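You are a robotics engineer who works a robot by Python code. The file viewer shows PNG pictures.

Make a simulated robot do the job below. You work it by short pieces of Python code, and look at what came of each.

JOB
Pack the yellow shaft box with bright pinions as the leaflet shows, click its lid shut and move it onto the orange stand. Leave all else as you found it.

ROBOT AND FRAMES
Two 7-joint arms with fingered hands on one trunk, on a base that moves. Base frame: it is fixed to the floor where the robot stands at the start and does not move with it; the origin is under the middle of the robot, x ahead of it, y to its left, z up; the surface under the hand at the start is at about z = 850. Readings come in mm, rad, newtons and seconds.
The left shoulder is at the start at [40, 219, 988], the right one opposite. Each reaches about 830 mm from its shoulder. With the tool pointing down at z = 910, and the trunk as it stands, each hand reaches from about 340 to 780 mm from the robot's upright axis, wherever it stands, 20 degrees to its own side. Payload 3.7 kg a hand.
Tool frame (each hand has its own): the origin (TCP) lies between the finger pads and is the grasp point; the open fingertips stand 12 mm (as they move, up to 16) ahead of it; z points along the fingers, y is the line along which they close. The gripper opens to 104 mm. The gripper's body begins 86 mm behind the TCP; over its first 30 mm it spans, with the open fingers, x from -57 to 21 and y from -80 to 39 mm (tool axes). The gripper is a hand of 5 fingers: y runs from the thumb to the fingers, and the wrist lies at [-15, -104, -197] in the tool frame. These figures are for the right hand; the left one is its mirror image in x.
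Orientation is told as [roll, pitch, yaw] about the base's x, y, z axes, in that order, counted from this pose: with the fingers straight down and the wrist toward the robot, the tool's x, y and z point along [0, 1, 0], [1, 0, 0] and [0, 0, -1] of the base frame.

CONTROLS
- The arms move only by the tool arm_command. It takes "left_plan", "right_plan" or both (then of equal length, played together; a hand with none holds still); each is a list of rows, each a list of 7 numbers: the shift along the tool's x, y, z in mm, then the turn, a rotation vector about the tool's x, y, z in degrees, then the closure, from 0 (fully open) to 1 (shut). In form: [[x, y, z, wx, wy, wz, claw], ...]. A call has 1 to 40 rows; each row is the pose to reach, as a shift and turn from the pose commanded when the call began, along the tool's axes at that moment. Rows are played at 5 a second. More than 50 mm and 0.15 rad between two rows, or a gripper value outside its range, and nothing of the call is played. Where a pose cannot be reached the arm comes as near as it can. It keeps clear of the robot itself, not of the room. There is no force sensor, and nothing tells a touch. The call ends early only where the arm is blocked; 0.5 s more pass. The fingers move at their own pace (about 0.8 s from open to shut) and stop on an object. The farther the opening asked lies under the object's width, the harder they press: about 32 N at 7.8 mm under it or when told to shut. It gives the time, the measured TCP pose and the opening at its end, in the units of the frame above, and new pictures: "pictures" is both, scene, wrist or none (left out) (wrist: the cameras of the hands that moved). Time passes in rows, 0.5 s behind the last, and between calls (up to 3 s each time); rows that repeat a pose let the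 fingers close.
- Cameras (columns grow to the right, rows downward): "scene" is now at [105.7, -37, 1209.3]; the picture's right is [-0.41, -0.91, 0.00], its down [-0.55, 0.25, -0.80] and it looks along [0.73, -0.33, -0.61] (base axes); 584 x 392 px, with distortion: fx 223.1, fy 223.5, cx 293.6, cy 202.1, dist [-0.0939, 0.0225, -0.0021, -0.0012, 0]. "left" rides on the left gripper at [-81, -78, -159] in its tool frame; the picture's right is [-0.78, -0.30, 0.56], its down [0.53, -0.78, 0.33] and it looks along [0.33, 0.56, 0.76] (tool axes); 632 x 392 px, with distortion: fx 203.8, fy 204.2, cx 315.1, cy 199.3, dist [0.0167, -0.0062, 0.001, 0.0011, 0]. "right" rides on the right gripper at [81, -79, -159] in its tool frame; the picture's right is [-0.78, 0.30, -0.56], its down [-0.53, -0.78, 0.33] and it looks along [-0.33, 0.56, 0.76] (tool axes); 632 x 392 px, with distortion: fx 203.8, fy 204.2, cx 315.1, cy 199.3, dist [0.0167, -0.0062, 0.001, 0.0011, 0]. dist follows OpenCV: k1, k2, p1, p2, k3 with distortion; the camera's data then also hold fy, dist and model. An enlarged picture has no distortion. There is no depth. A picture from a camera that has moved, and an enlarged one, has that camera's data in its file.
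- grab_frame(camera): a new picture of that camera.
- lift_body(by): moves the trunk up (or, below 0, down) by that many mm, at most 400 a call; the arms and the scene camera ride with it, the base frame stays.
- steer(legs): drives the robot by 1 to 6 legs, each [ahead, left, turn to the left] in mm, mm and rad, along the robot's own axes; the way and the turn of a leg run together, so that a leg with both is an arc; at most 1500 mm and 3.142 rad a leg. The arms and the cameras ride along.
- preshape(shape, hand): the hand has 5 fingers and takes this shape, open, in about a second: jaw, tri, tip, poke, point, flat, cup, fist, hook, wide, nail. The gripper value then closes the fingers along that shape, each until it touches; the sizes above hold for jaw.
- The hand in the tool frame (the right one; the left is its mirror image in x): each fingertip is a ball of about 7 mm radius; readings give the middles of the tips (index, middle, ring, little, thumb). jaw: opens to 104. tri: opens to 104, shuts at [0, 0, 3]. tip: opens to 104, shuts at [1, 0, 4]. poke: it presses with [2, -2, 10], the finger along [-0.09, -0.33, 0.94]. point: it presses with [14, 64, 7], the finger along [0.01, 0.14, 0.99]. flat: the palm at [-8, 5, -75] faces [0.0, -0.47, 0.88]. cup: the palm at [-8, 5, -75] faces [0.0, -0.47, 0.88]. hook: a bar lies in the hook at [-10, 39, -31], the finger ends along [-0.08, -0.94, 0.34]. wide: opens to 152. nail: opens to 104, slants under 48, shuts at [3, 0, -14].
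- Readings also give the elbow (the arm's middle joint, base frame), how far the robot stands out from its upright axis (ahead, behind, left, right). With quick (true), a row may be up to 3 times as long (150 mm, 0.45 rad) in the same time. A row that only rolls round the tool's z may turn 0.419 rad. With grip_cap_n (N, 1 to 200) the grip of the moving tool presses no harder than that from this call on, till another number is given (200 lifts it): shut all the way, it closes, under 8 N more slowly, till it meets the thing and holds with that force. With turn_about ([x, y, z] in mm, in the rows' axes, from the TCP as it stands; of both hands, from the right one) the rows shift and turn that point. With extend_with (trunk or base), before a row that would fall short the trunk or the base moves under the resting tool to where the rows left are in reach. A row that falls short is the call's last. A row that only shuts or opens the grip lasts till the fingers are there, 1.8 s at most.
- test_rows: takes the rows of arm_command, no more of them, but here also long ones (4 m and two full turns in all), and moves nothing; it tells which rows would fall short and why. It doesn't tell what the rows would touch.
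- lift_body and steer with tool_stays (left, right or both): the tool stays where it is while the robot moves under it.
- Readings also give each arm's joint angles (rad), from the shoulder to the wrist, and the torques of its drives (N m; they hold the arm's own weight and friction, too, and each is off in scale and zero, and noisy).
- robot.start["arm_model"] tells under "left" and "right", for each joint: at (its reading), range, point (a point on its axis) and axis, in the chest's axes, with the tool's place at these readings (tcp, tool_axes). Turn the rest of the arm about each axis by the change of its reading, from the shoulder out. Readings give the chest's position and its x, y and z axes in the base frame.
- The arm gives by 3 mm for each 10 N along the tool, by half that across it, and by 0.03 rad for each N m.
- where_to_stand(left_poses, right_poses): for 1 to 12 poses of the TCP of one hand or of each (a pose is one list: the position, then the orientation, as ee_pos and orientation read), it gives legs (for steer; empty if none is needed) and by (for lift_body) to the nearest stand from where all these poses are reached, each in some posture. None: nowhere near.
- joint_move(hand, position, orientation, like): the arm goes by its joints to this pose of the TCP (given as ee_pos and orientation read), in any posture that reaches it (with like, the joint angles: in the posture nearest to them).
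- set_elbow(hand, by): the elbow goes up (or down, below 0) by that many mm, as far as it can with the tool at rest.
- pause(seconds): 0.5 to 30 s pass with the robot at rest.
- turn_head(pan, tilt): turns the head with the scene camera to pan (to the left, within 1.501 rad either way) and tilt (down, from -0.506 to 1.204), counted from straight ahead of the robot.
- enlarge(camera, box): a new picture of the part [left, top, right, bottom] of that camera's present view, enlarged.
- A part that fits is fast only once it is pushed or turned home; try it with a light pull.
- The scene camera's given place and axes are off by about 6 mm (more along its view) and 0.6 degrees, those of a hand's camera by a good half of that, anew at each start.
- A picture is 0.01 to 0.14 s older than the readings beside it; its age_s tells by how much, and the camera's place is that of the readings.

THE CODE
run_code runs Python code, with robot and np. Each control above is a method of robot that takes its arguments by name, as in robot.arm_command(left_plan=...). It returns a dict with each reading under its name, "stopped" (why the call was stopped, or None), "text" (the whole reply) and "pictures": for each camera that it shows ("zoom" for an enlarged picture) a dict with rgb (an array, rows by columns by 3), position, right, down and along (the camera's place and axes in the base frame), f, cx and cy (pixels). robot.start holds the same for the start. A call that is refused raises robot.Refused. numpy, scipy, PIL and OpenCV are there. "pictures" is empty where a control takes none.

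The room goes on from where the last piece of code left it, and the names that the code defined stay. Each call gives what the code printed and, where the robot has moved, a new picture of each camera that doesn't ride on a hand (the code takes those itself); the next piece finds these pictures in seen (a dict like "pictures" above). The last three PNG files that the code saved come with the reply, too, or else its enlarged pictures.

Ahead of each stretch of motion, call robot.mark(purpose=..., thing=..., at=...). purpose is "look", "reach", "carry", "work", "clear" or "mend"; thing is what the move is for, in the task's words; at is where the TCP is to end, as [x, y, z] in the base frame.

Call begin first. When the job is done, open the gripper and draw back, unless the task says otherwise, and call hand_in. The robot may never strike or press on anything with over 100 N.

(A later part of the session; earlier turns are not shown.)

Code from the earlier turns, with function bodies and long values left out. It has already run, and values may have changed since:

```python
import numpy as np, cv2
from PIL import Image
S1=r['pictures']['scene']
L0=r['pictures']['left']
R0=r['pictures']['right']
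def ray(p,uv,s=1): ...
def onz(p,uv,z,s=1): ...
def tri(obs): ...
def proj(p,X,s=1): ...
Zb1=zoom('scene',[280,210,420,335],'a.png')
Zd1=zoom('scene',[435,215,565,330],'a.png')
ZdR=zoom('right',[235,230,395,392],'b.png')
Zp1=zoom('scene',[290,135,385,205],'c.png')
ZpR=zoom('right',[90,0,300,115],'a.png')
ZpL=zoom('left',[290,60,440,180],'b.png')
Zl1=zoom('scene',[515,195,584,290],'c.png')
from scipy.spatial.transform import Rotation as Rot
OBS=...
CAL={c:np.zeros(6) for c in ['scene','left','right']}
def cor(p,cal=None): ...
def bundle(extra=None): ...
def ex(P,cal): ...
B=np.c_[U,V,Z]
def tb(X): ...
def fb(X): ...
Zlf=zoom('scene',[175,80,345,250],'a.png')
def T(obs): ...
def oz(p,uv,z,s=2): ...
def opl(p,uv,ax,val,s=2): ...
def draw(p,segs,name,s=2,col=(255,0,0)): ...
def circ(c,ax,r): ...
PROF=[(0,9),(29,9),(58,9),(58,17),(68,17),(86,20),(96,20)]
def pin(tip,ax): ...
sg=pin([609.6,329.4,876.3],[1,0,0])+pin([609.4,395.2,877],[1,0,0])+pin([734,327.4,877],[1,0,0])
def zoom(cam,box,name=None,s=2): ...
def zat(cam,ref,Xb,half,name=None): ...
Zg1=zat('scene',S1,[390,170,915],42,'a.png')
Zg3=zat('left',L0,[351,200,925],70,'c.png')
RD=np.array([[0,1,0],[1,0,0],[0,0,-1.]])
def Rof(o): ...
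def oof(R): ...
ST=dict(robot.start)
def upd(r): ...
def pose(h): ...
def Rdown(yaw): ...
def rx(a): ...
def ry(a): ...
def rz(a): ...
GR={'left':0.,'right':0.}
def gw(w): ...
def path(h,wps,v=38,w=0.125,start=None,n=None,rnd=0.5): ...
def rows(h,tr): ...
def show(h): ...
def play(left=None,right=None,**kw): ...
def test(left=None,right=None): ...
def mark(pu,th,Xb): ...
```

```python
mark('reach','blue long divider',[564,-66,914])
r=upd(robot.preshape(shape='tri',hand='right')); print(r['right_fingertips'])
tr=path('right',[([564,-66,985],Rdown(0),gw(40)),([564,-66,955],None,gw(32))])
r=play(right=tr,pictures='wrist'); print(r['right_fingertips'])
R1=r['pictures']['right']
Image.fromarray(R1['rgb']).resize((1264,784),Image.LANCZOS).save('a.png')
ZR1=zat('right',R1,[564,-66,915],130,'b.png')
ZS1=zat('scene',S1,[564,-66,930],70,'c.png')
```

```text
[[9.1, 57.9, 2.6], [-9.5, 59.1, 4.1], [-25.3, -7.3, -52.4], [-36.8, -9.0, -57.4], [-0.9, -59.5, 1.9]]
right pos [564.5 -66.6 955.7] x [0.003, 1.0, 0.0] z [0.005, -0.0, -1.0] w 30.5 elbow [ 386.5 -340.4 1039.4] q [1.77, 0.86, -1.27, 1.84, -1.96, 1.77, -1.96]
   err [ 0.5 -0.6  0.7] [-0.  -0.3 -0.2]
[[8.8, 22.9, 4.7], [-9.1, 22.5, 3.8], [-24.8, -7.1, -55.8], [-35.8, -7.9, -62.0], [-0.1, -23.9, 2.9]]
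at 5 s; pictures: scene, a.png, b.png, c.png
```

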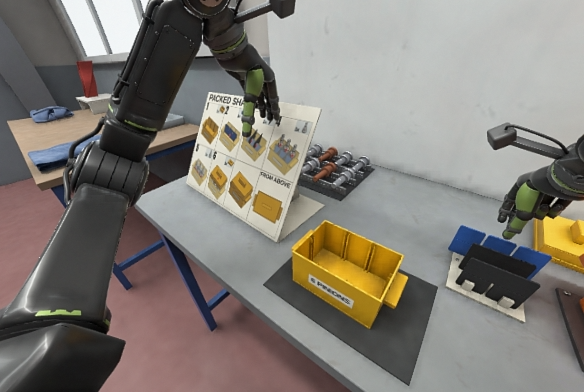

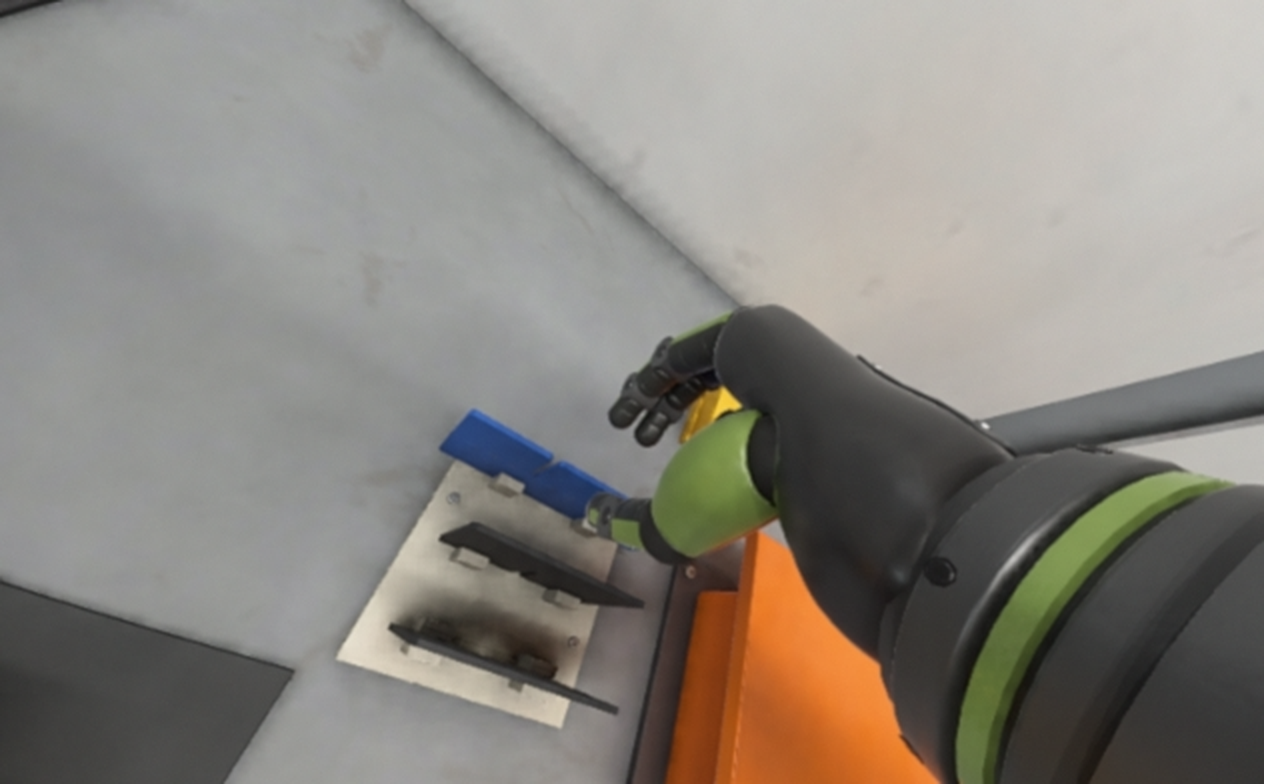

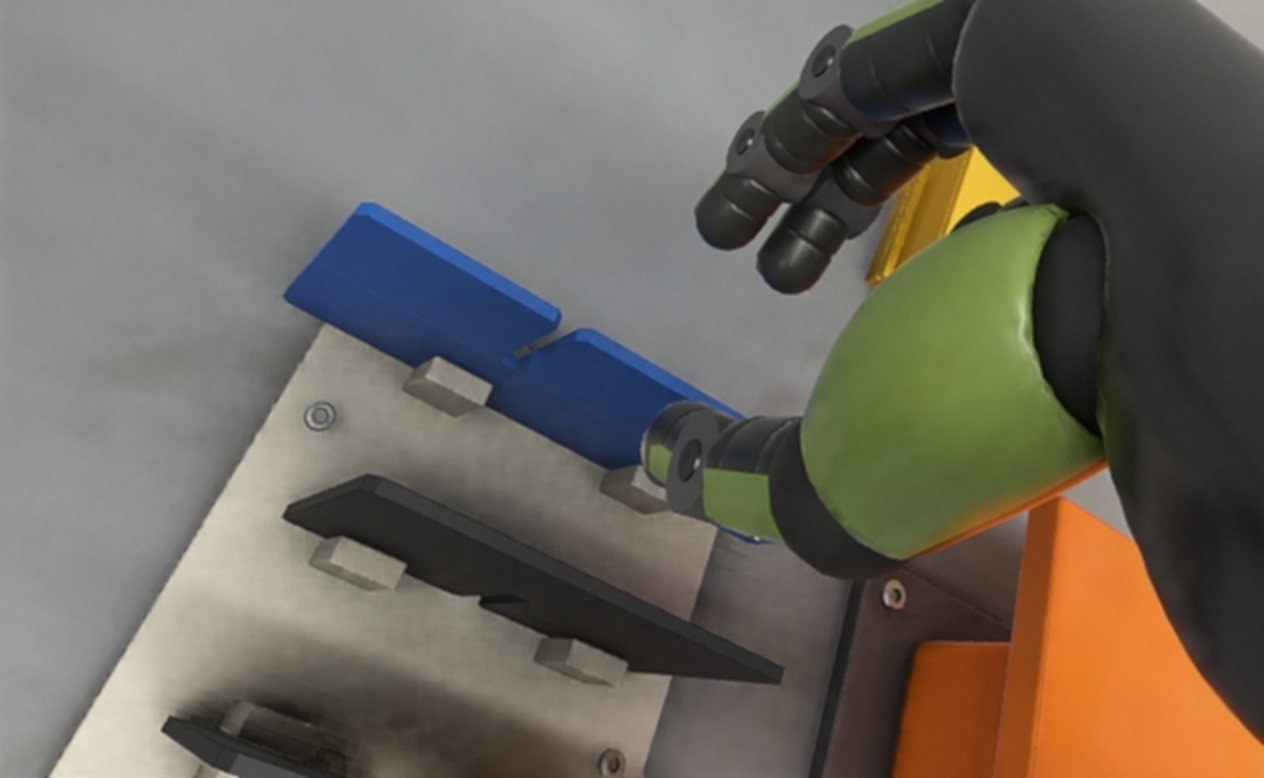

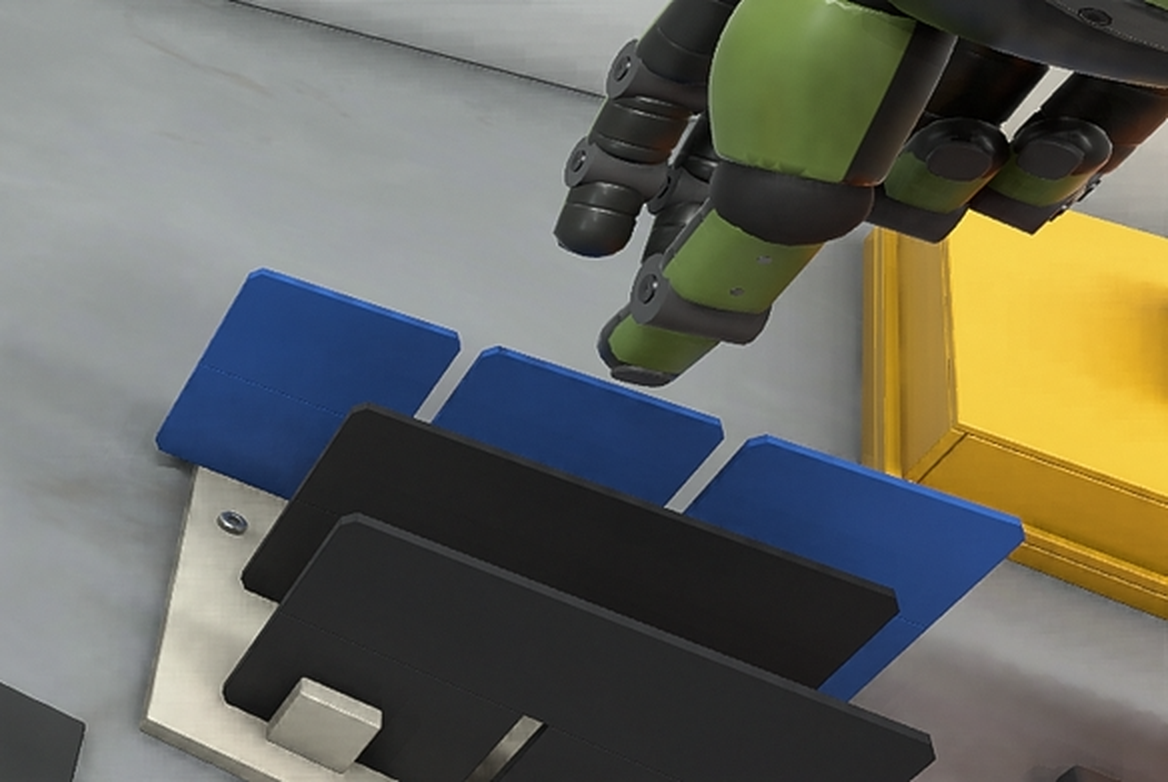

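```python
def tips(h):
    p,R=pose(h); return p+np.array(ST[h+'_fingertips'])@R.T
KN=[]  # known points (base frame), picture, pixel, sigma
tp=tips('right')
for p,i,uv in [(ZR1,0,(725,218)),(ZR1,1,(790,262)),(ZS1,0,(595,225))]:
    print(proj(cor(p),fb(tp[i]),2),uv); KN.append((fb(tp[i]),p,uv,0.9))
OBS['screw'].append((ZR1,(319,415)));OBS['screw2'].append((ZR1,(893,595)));OBS['screw3']=[(ZR1,(611,763)),(ZdR,(662,544))]
OBS['k2TR'].append((ZR1,(781,672)));OBS['blueBL'].append((ZR1,(284,296)))
OBS['plBL']=[(ZR1,(325,325)),(ZdR,(542,130)),(Zd1,(245,237))]
OBS['gL1']=[(Zg1,(124,269)),(Zg3,(373,361))];OBS['gL2']=[(Zg1,(87,306)),(Zg3,(408,443))]
def ex2(Pp,cal):
    e=[ex(Pp,cal)]
    for X,p,uv,sg in KN:
        q=cor(p,cal); e.append((proj(q,X,2)[0]-uv)/(2*q['f'])*np.linalg.norm(X-q['position'])/sg)
    return np.concatenate(e)
P,s=bundle(ex2)
print({k:np.round(v,2).tolist() for k,v in CAL.items()},s.cost)
for n in P: print(n,tb(P[n]),tri([(cor(p),uv,2) for p,uv in OBS[n]])[1])
for X,p,uv,sg in KN: print(proj(cor(p),X,2),uv)
```

```text
[[730.7 235.6]] (725, 218)
[[798.9 280.4]] (790, 262)
[[615.4 239. ]] (595, 225)
{'scene': [1.84, -2.76, 0.91, -0.71, -0.29, 1.03], 'left': [-1.19, -0.1, -4.49, 0.35, -0.0, 0.27], 'right': [-1.07, 5.58, 1.56, -0.05, 0.22, -0.3]} 27.706719290276226
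boxBL [401.7 232.7 930.5] [0.4, 0.4, 0.3]
boxBR [401.   75.5 930.7] [0.5, 0.5]
boxFL [296.8 233.1 930.5] [0.1, 0.1]
boxFLb [297.1 233.5 848.9] [0.4, 0.4]
matFL [254.4 271.7 848. ] [0.4, 0.4]
matBL [444.7 273.2 848.1] [0.2, 0.2]
matBR [447.1   0.8 848.1] [0.4, 0.4, 0.1, 0.3]
blueTL [565.1   1.3 919.9] [0.1, 0.1]
blueTR [ 564.4 -146.7  919.7] [0.4, 0.4]
blueBL [562.    1.5 851.6] [0.2, 0.4, 0.2]
k1TL [475.  -24.9 920.4] [0.3, 0.3]
k1TR [ 475.2 -121.3  921. ] [0.1, 0.1]
k1BL [472.8 -25.2 852.9] [0.3, 0.3]
k2TR [ 519.8 -121.1  920.3] [0.1, 0.1, 0.1]
plFL [456.4 -11.  849.5] [0.2, 0.2]
plFR [ 457.4 -135.4  851.2] [0.0, 0.0]
screw [540.4 -19.7 852.6] [0.2, 0.4, 0.2]
screw2 [ 567.9 -200.2  855.9] [0.3, 0.3, 0.2]
F1tip [610.2 327.8 873.8] [0.1, 0.3, 0.3]
B1tip [735.7 325.5 874.6] [0.1, 0.1]
rackFR [591.9 290.  847.7] [0.4, 0.6, 0.3]
rackBR [847.4 287.7 847.7] [0.1, 0.2, 0.3]
rail1 [621.2 293.4 873.1] [0.3, 0.1, 0.2]
rail2 [686.7 293.  872.3] [0.3, 0.1, 0.2]
rail3 [747.8 292.3 872.3] [0.4, 0.4, 0.0]
rail4 [813.4 291.9 871.3] [0.2, 0.2, 0.2]
F2tip [610.3 394.3 874.9] [0.2, 0.2]
B2tip [739.2 394.3 872.4] [0.6, 0.6]
B3tip [737.4 458.8 873.3] [0.7, 0.7]
leafR [351.9 323.5 850.8] [0.5, 0.5]
screw3 [ 496.8 -126.2  851.2] [0.0, 0.0]
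plBL [561.   -9.9 850.3] [0.3, 0.2, 0.3]
gL1 [353.8 225.7 928.4] [0.1, 0.1]
gL2 [344.8 225.8 928.2] [0.1, 0.1]
[[725.  218.6]] (725, 218)
[[793.1 263.5]] (790, 262)
[[594.7 225.2]] (595, 225)
at 5 s; pictures: none, as the robot has not moved
```

```python
mark('reach','blue long divider',[563.7,-71,912.5])
tr=path('right',[([563.7,-71,935],Rdown(0),gw(26)),([563.7,-71,912.5],None,gw(20))],v=16)
tr+=[(tr[-1][0],tr[-1][1],1.0)]
r=play(right=tr,pictures='wrist'); print(r['right_fingertips'])
R2=r['pictures']['right']
ZR2=zat('right',R2,[564,-66,900],130,'b.png')
ZS2=zat('scene',S1,[564,-66,910],70,'c.png')
```

```text
right pos [563.4 -70.9 913.6] x [0.0, 1.0, 0.003] z [0.002, 0.003, -1.0] w 0.0 elbow [ 381.4 -355.  1018.8] q [1.68, 0.91, -1.3, 1.91, -2.01, 1.7, -1.92]
   err [-0.3  0.1  1.1] [ 0.2 -0.1 -0. ]
[[8.4, 5.6, 3.2], [-8.6, 6.2, 3.7], [-25.5, -6.1, -60.0], [-36.5, -8.6, -65.9], [-0.3, -5.3, 1.8]]
at 8 s; pictures: scene, b.png, c.png
```

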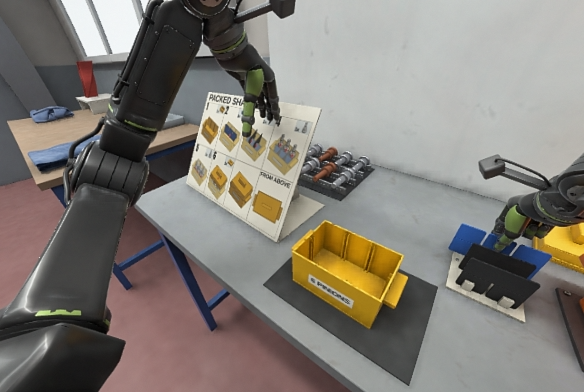

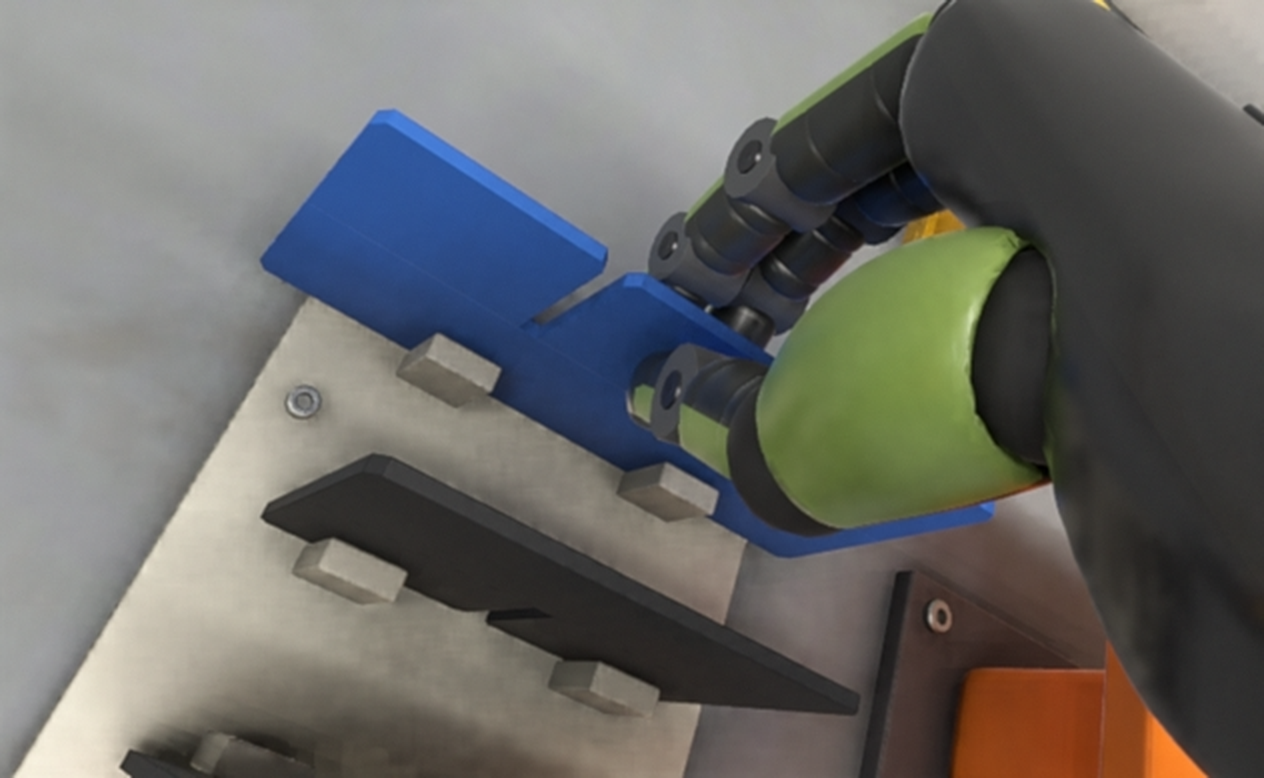

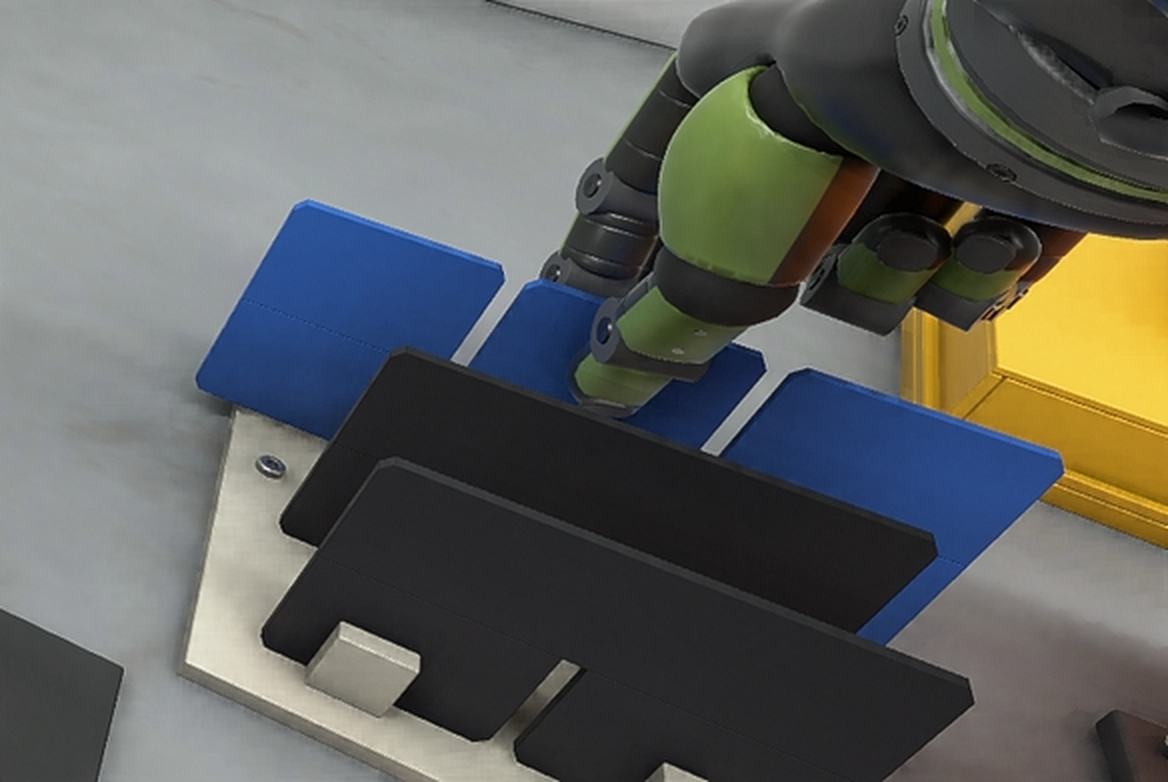

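```python
OBS['screw'].append((ZR2,(303,402)));OBS['screw2'].append((ZR2,(938,615)));OBS['plBL'].append((ZR2,(308,297)))
mark('carry','blue long divider',[350,155,915])
p,R=pose('right')
tr=path('right',[(p+[0,0,28],None,None)],v=12)[:-1]
tr+=path('right',[([563,-71,1020],Rdown(0),None),([350,155,1020],None,None),([350,155,1001],None,None)],start=tr[-1],rnd=0.7)
r=play(right=tr,pictures='both'); print(r['right_fingertips'])
R3=r['pictures']['right'];S3=r['pictures']['scene']
ZR3=zat('right',R3,[350,155,940],150,'a.png')
ZS3=zat('scene',S3,[350,155,945],85,'b.png')
L3=upd(robot.grab_frame(camera='left'))['pictures']['left']
ZL3=zat('left',L3,[350,200,945],110,'c.png')
```

```text
right pos [349.7 155.7 999.1] x [0.001, 1.0, -0.004] z [-0.009, -0.004, -1.0] w 0.0 elbow [ 335.7 -139.1 1201.9] q [2.32, 0.13, -1.59, 1.77, -1.43, 1.73, -1.24]
   err [-0.3  0.7 -1.9] [-0.2  0.5 -0.1]
[[8.7, 6.2, 3.6], [-8.6, 6.2, 3.7], [-24.6, -3.7, -66.1], [-36.6, -4.8, -70.2], [-0.3, -5.3, 1.8]]
at 11 s; pictures: scene, a.png, b.png, c.png
```

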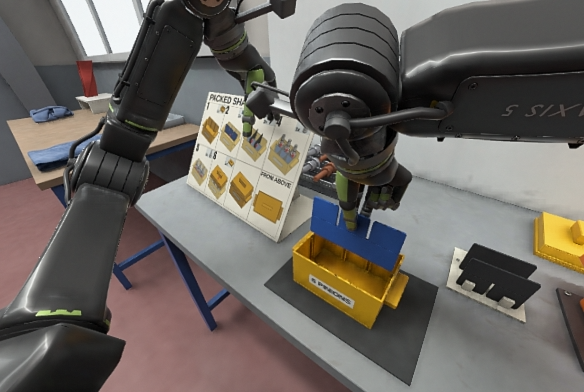

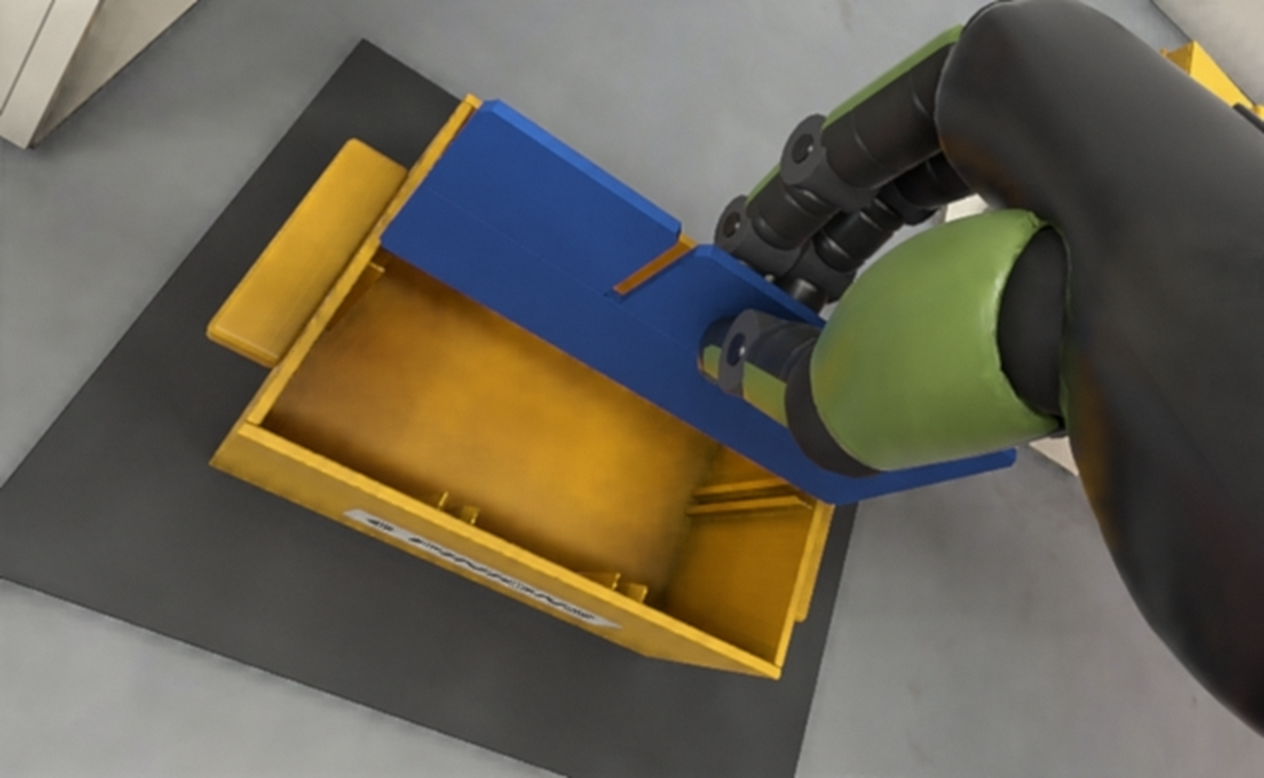

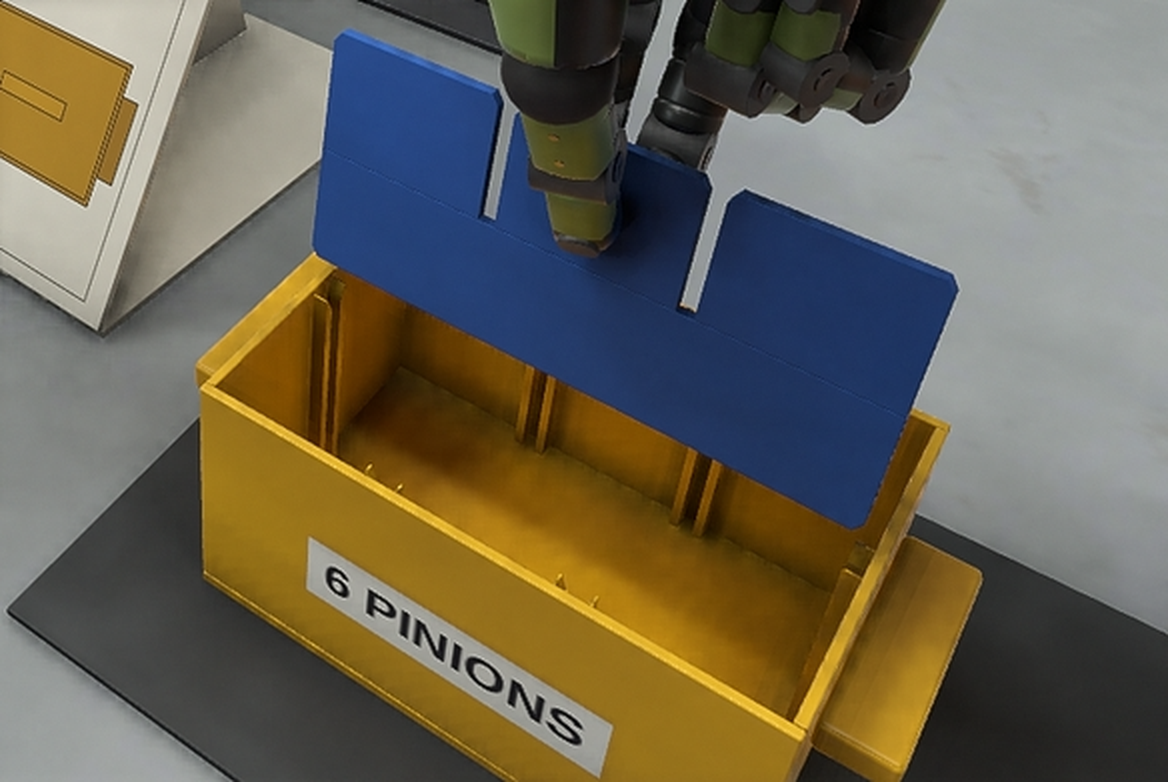

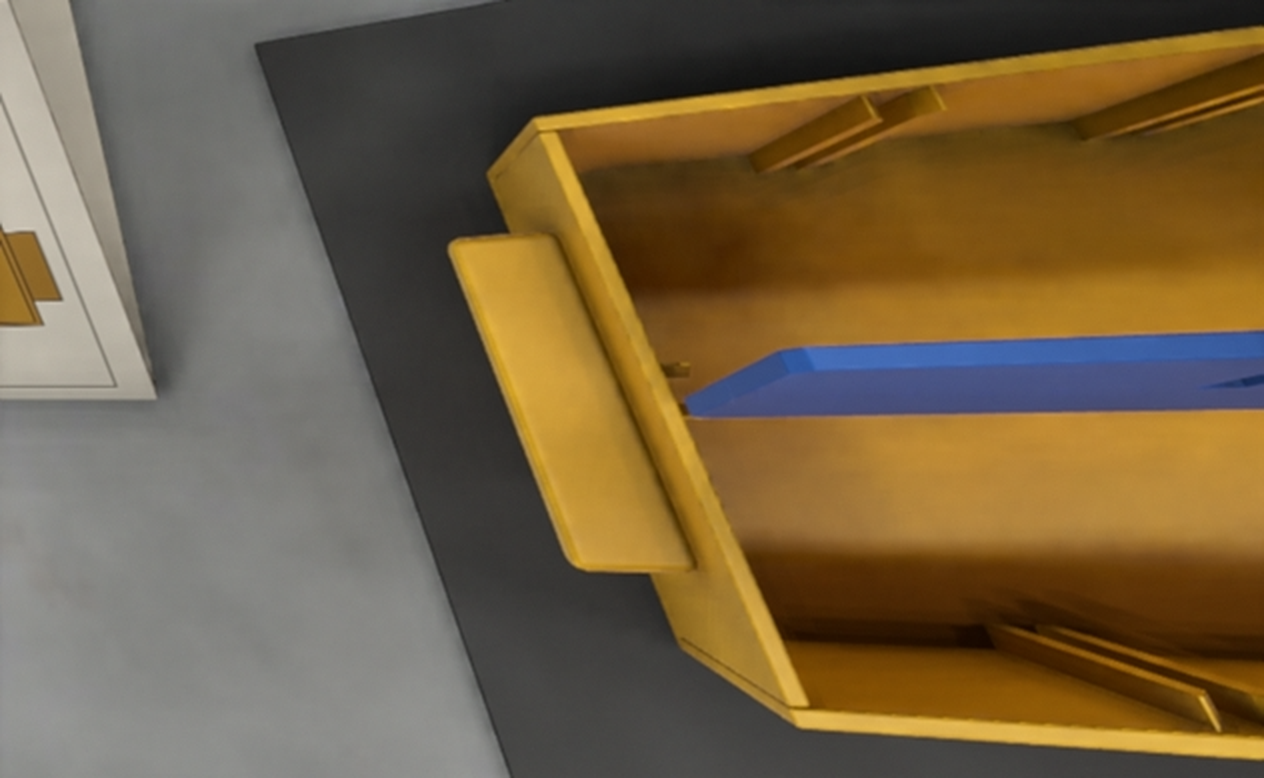

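```python
OBS['boxBL']+=[(ZR3,(470,94)),(ZL3,(535,118))]
OBS['boxFL']+=[(ZR3,(238,428)),(ZS3,(200,389)),(ZL3,(797,727))]
OBS['boxFR']=[(ZR3,(779,679)),(ZS3,(806,742)),(Zb1,(764,560))]
OBS['boxFLb']+=[(ZR3,(210,464)),(ZS3,(204,577)),(ZL3,(681,646))]
OBS['matBL']+=[(ZR3,(362,39)),(ZL3,(255,45))]
OBS['boxBR']+=[(ZS3,(949,426))]
OBS['leafR']+=[(ZR3,(27,148)),(ZS3,(101,331)),(ZL3,(156,399))]
OBS['hBL']=[(ZR3,(383,246)),(ZS3,(319,255)),(ZL3,(695,418))]
OBS['hBR']=[(ZR3,(830,503)),(ZS3,(850,528))]
OBS['hTL']=[(ZR3,(487,103)),(ZS3,(344,33)),(ZL3,(790,374))]
OBS['hS1']=[(ZR3,(613,290)),(ZS3,(481,215))]
P,s=bundle(ex2)
print({k:np.round(v,2).tolist() for k,v in CAL.items()},s.cost)
for n in P: 
    if n[:3] in('box','mat','gL1','gL2') or n[0]=='h': print(n,tb(P[n]),tri([(cor(p),uv,2) for p,uv in OBS[n]])[1])
for X,p,uv,sg in KN: print(proj(cor(p),X,2),uv)
```

```text
{'scene': [3.71, -2.73, 0.92, -0.69, -0.44, 0.94], 'left': [1.13, -0.5, -6.37, 0.13, -0.07, 0.22], 'right': [-1.26, 6.5, 0.52, 0.06, 0.17, -0.48]} 49.131452261790464
boxBL [400.  230.7 932.8] [0.4, 0.5, 0.5, 0.3, 0.3]
boxBR [399.9  75.  932.8] [0.5, 0.5, 0.3]
boxFL [296.  230.7 932.8] [0.3, 0.3, 0.6, 0.5, 0.2]
boxFLb [295.9 230.9 852.6] [0.6, 0.6, 0.4, 0.2, 0.3]
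matFL [253.6 269.  851.2] [0.4, 0.4]
matBL [442.4 271.  851.1] [0.4, 0.1, 0.2, 0.1]
matBR [445.9   1.  850.9] [0.4, 0.4, 0.1, 0.3]
gL1 [352.5 223.5 930.9] [0.1, 0.1]
gL2 [343.6 223.6 930.7] [0.1, 0.1]
boxFR [296.8  74.4 931.6] [0.5, 0.7, 0.2]
hBL [344.2 228.1 944.7] [0.3, 0.6, 0.6]
hBR [342.9  83.4 945.2] [0.1, 0.1]
hTL [ 351.5  229.  1013.9] [0.2, 1.1, 1.0]
hS1 [348.  182.5 981.2] [0.4, 0.4]
[[726.8 215.7]] (725, 218)
[[794.4 260.7]] (790, 262)
[[595.4 228.2]] (595, 225)
at 11 s; pictures: none, as the robot has not moved
```

```python
p,R=pose('right')
Rb=rz(0.6)@ry(-6.2)@R
r=play(right=path('right',[([346.3,152.7,990],Rb,None)],n=3),pictures='both')
R4=r['pictures']['right'];S4=r['pictures']['scene']
ZR4=zat('right',R4,[350,155,940],150,'a.png')
ZS4=zat('scene',S4,[350,155,945],75,'b.png')
L4=upd(robot.grab_frame(camera='left'))['pictures']['left']
ZL4=zat('left',L4,[350,200,945],110,'c.png')
```

```text
right pos [345.2 152.2 990.8] x [-0.014, 1.0, -0.005] z [0.102, -0.004, -0.995] w 0.0 elbow [ 323.8 -138.7 1212. ] q [2.36, 0.11, -1.63, 1.86, -1.48, 1.71, -1.16]
   err [-1.1 -0.5  0.8] [-0.1 -0.2  0.3]
at 13 s; pictures: scene, a.png, b.png, c.png
```

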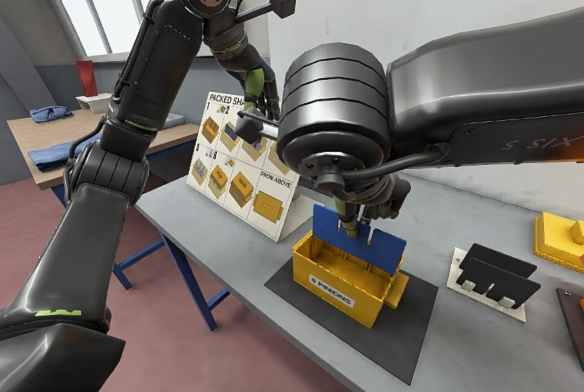

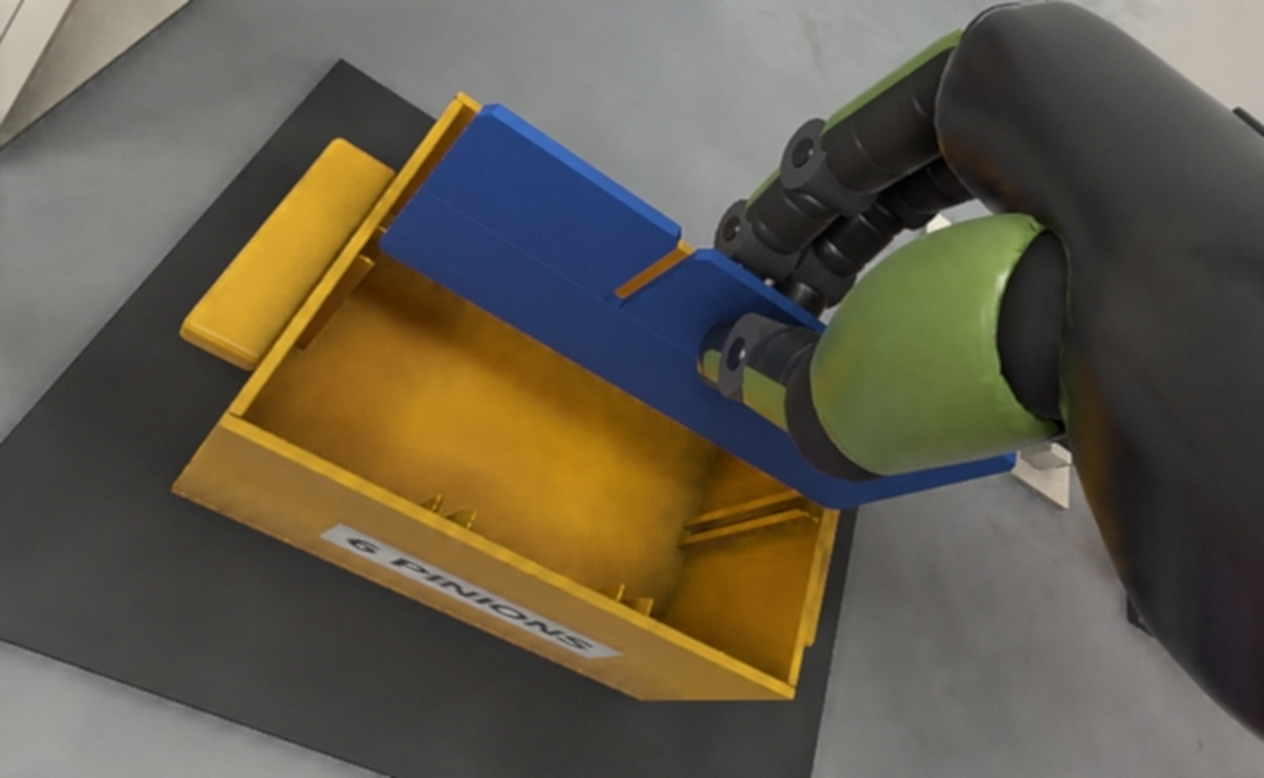

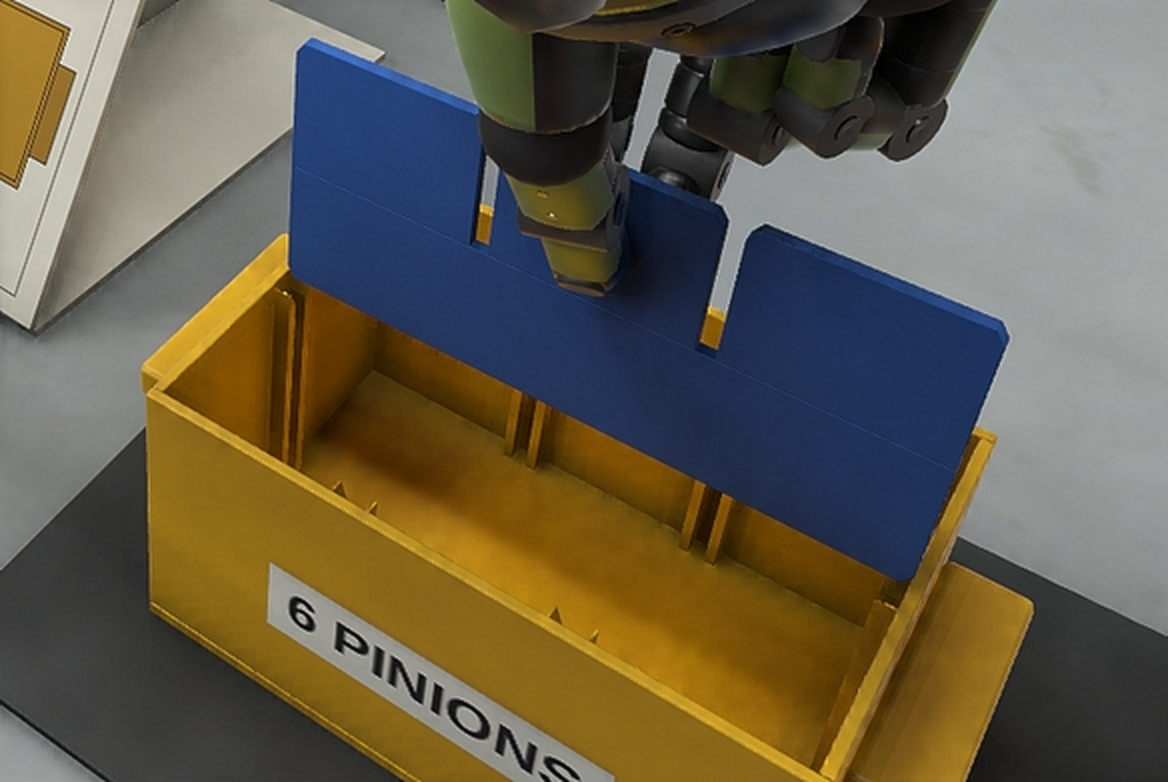

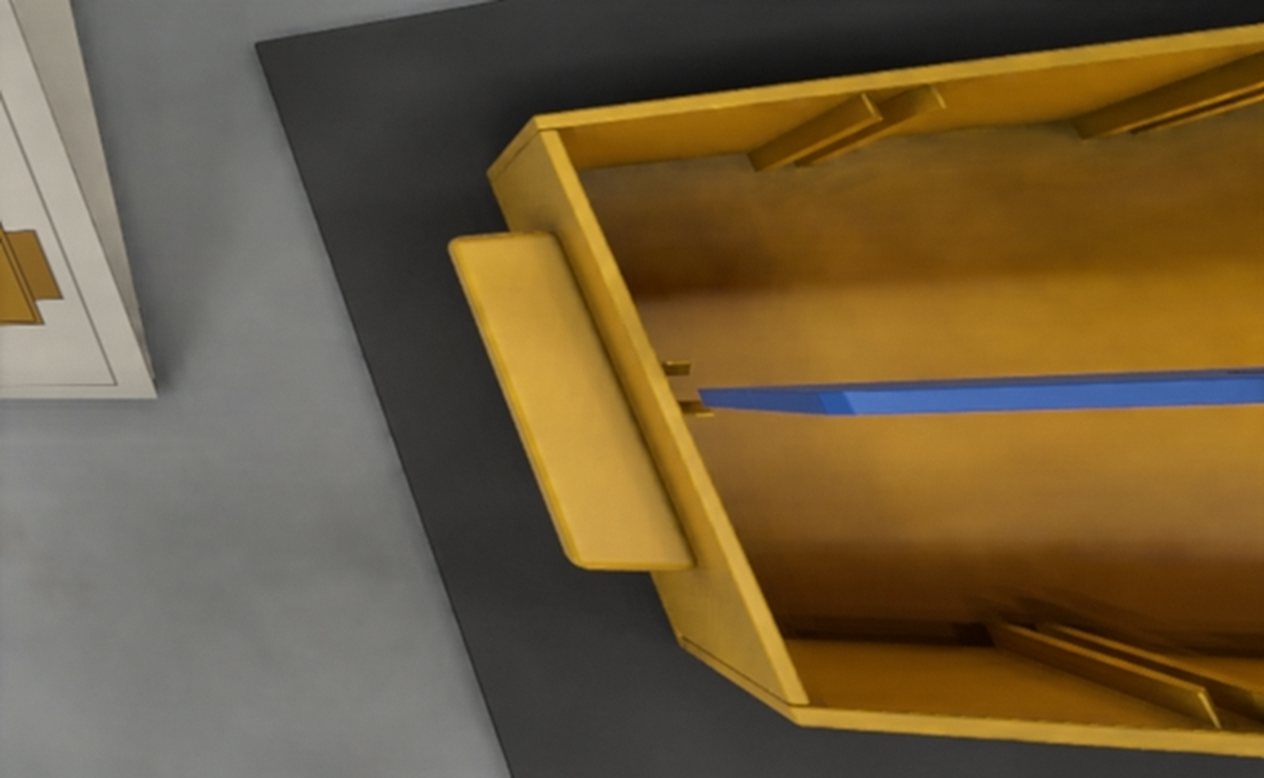

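```python
print('BL',T([(ZR4,(384,250)),(ZS4,(296,279)),(ZL4,(706,406))]))
print('BR',T([(ZR4,(831,508)),(ZS4,(898,581))]))
print('TL',T([(ZR4,(487,108)),(ZS4,(305,43)),(ZL4,(857,415))]))
print('S1',T([(ZR4,(613,296)),(ZS4,(472,241))]))
print('boxFL',T([(ZR4,(225,419)),(ZS4,(147,393)),(ZL4,(797,725))]),'FLb',T([(ZR4,(173,491)),(ZS4,(151,608)),(ZL4,(681,645))]))
print('boxFR',oz(ZR4,(794,699),932.5),'BR',oz(ZS4,(997,437),932.5), 'BL',T([(ZR4,(460,93)),(ZL4,(535,116))]))
print('guide R', opl(ZR4,(801,511),1,82.5),opl(ZS4,(875,601),1,82.5))
```

```text
BL (array([345.9, 223.9, 934.7]), [0.5, 0.3, 0.4])
BR (array([347.1,  79.5, 935.5]), [0.5, 0.5])
TL (array([ 345.3,  223.9, 1005.9]), [1.4, 0.3, 1.3])
S1 (array([346.1, 178.9, 972.1]), [0.5, 0.5])
boxFL (array([296.6, 230.4, 933.1]), [1.0, 0.8, 0.4]) FLb (array([295.9, 230.6, 853.4]), [0.3, 0.4, 0.2])
boxFR [297.1  75.8 932.5] BR [399.8  75.  932.5] BL (array([400.8, 230.4, 931.1]), [0.6, 0.6])
guide R [346.6  82.5 925.8] [351.6  82.5 920.9]
at 13 s; pictures: none, as the robot has not moved
```

```python
p,R=pose('right'); pb=p+[0.5,1.0,0];Rb=R
r=play(right=path('right',[(pb+[0,0,-2],None,None),(pb+[0,0,-24],None,None)],v=7),pictures='both')
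ZR5=zat('right',r['pictures']['right'],[350,155,930],150,'a.png')
ZS5=zat('scene',r['pictures']['scene'],[350,155,930],75,'b.png')
```

```text
right pos [346.7 153.3 966.9] x [-0.016, 1.0, -0.005] z [0.102, -0.003, -0.995] w 0.0 elbow [ 329.4 -130.9 1204.4] q [2.33, 0.1, -1.66, 1.9, -1.52, 1.68, -1.11]
   err [1.  0.1 0.1] [-0.  -0.   0.1]
at 14 s; pictures: scene, a.png, b.png
```

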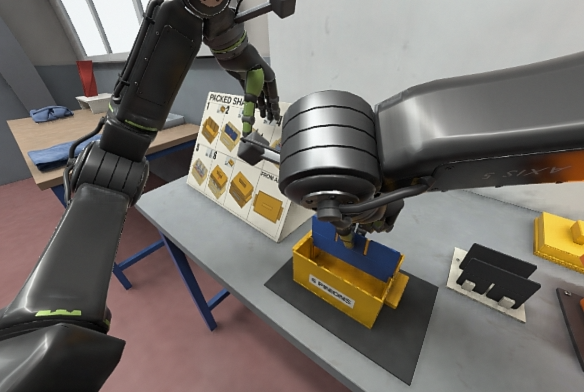

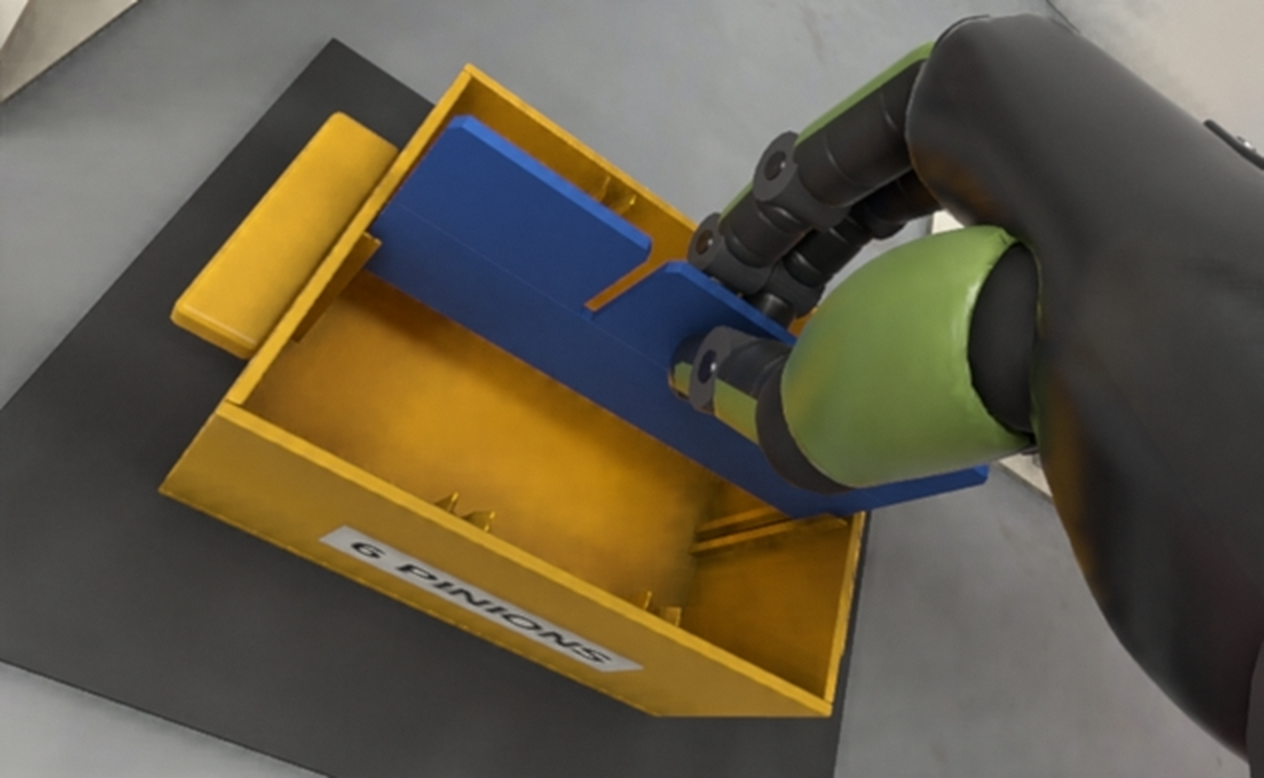

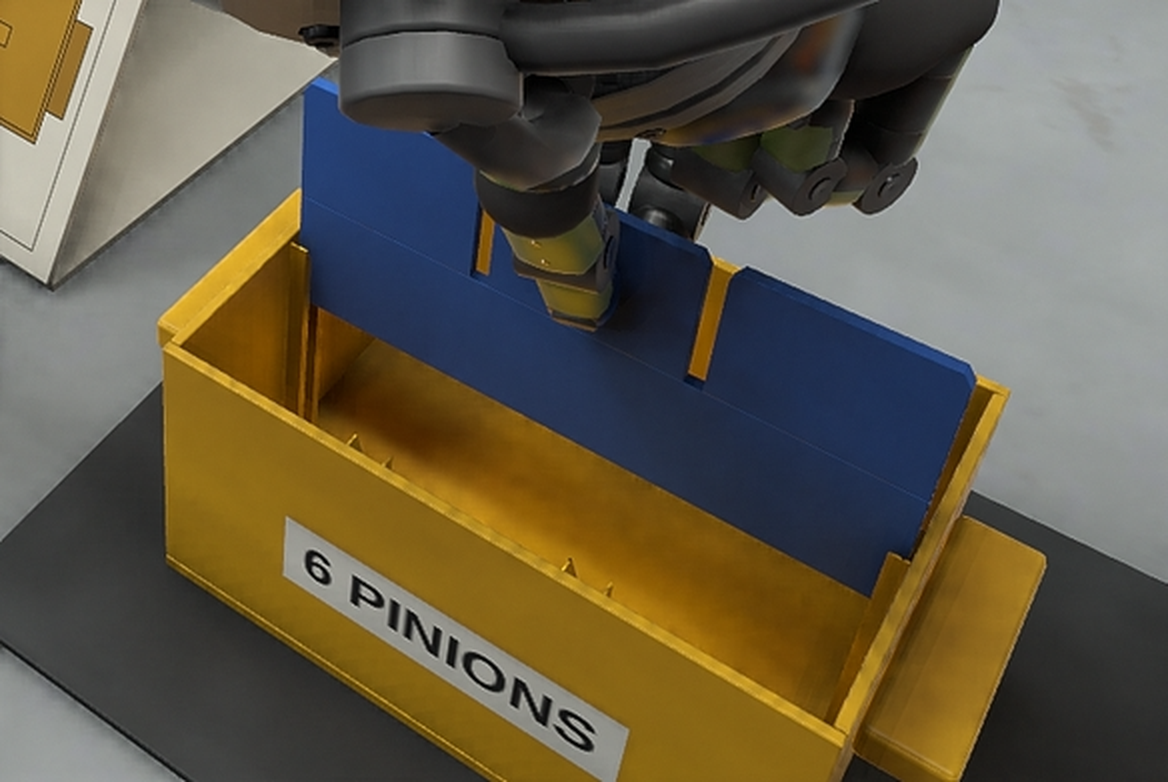

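```python
r=play(right=path('right',[([346.3,153.2,909.5],Rb,None)],v=14),pictures='both')
ZR6=zat('right',r['pictures']['right'],[350,155,920],160,'a.png')
L6=upd(robot.grab_frame(camera='left'))['pictures']['left']
ZL6=zat('left',L6,[350,200,925],110,'c.png')
print(r['right_joint torques'],r['right_fingertips'])
```

```text
right pos [345.5 153.6 910.6] x [-0.012, 1.0, -0.002] z [0.104, -0.001, -0.995] w 0.0 elbow [ 344.  -114.8 1186.3] q [2.25, 0.06, -1.74, 2.0, -1.6, 1.64, -0.97]
   err [-0.8  0.4  1.1] [ 0.2 -0.1 -0.1]
[10.69, 3.23, 3.56, -2.01, -0.2, 0.08, -0.11] [[8.4, 6.3, 3.9], [-7.6, 6.2, 2.7], [-24.6, -3.7, -66.1], [-36.6, -4.8, -70.2], [-0.3, -5.3, 1.8]]
at 16 s; pictures: scene, a.png, c.png
```

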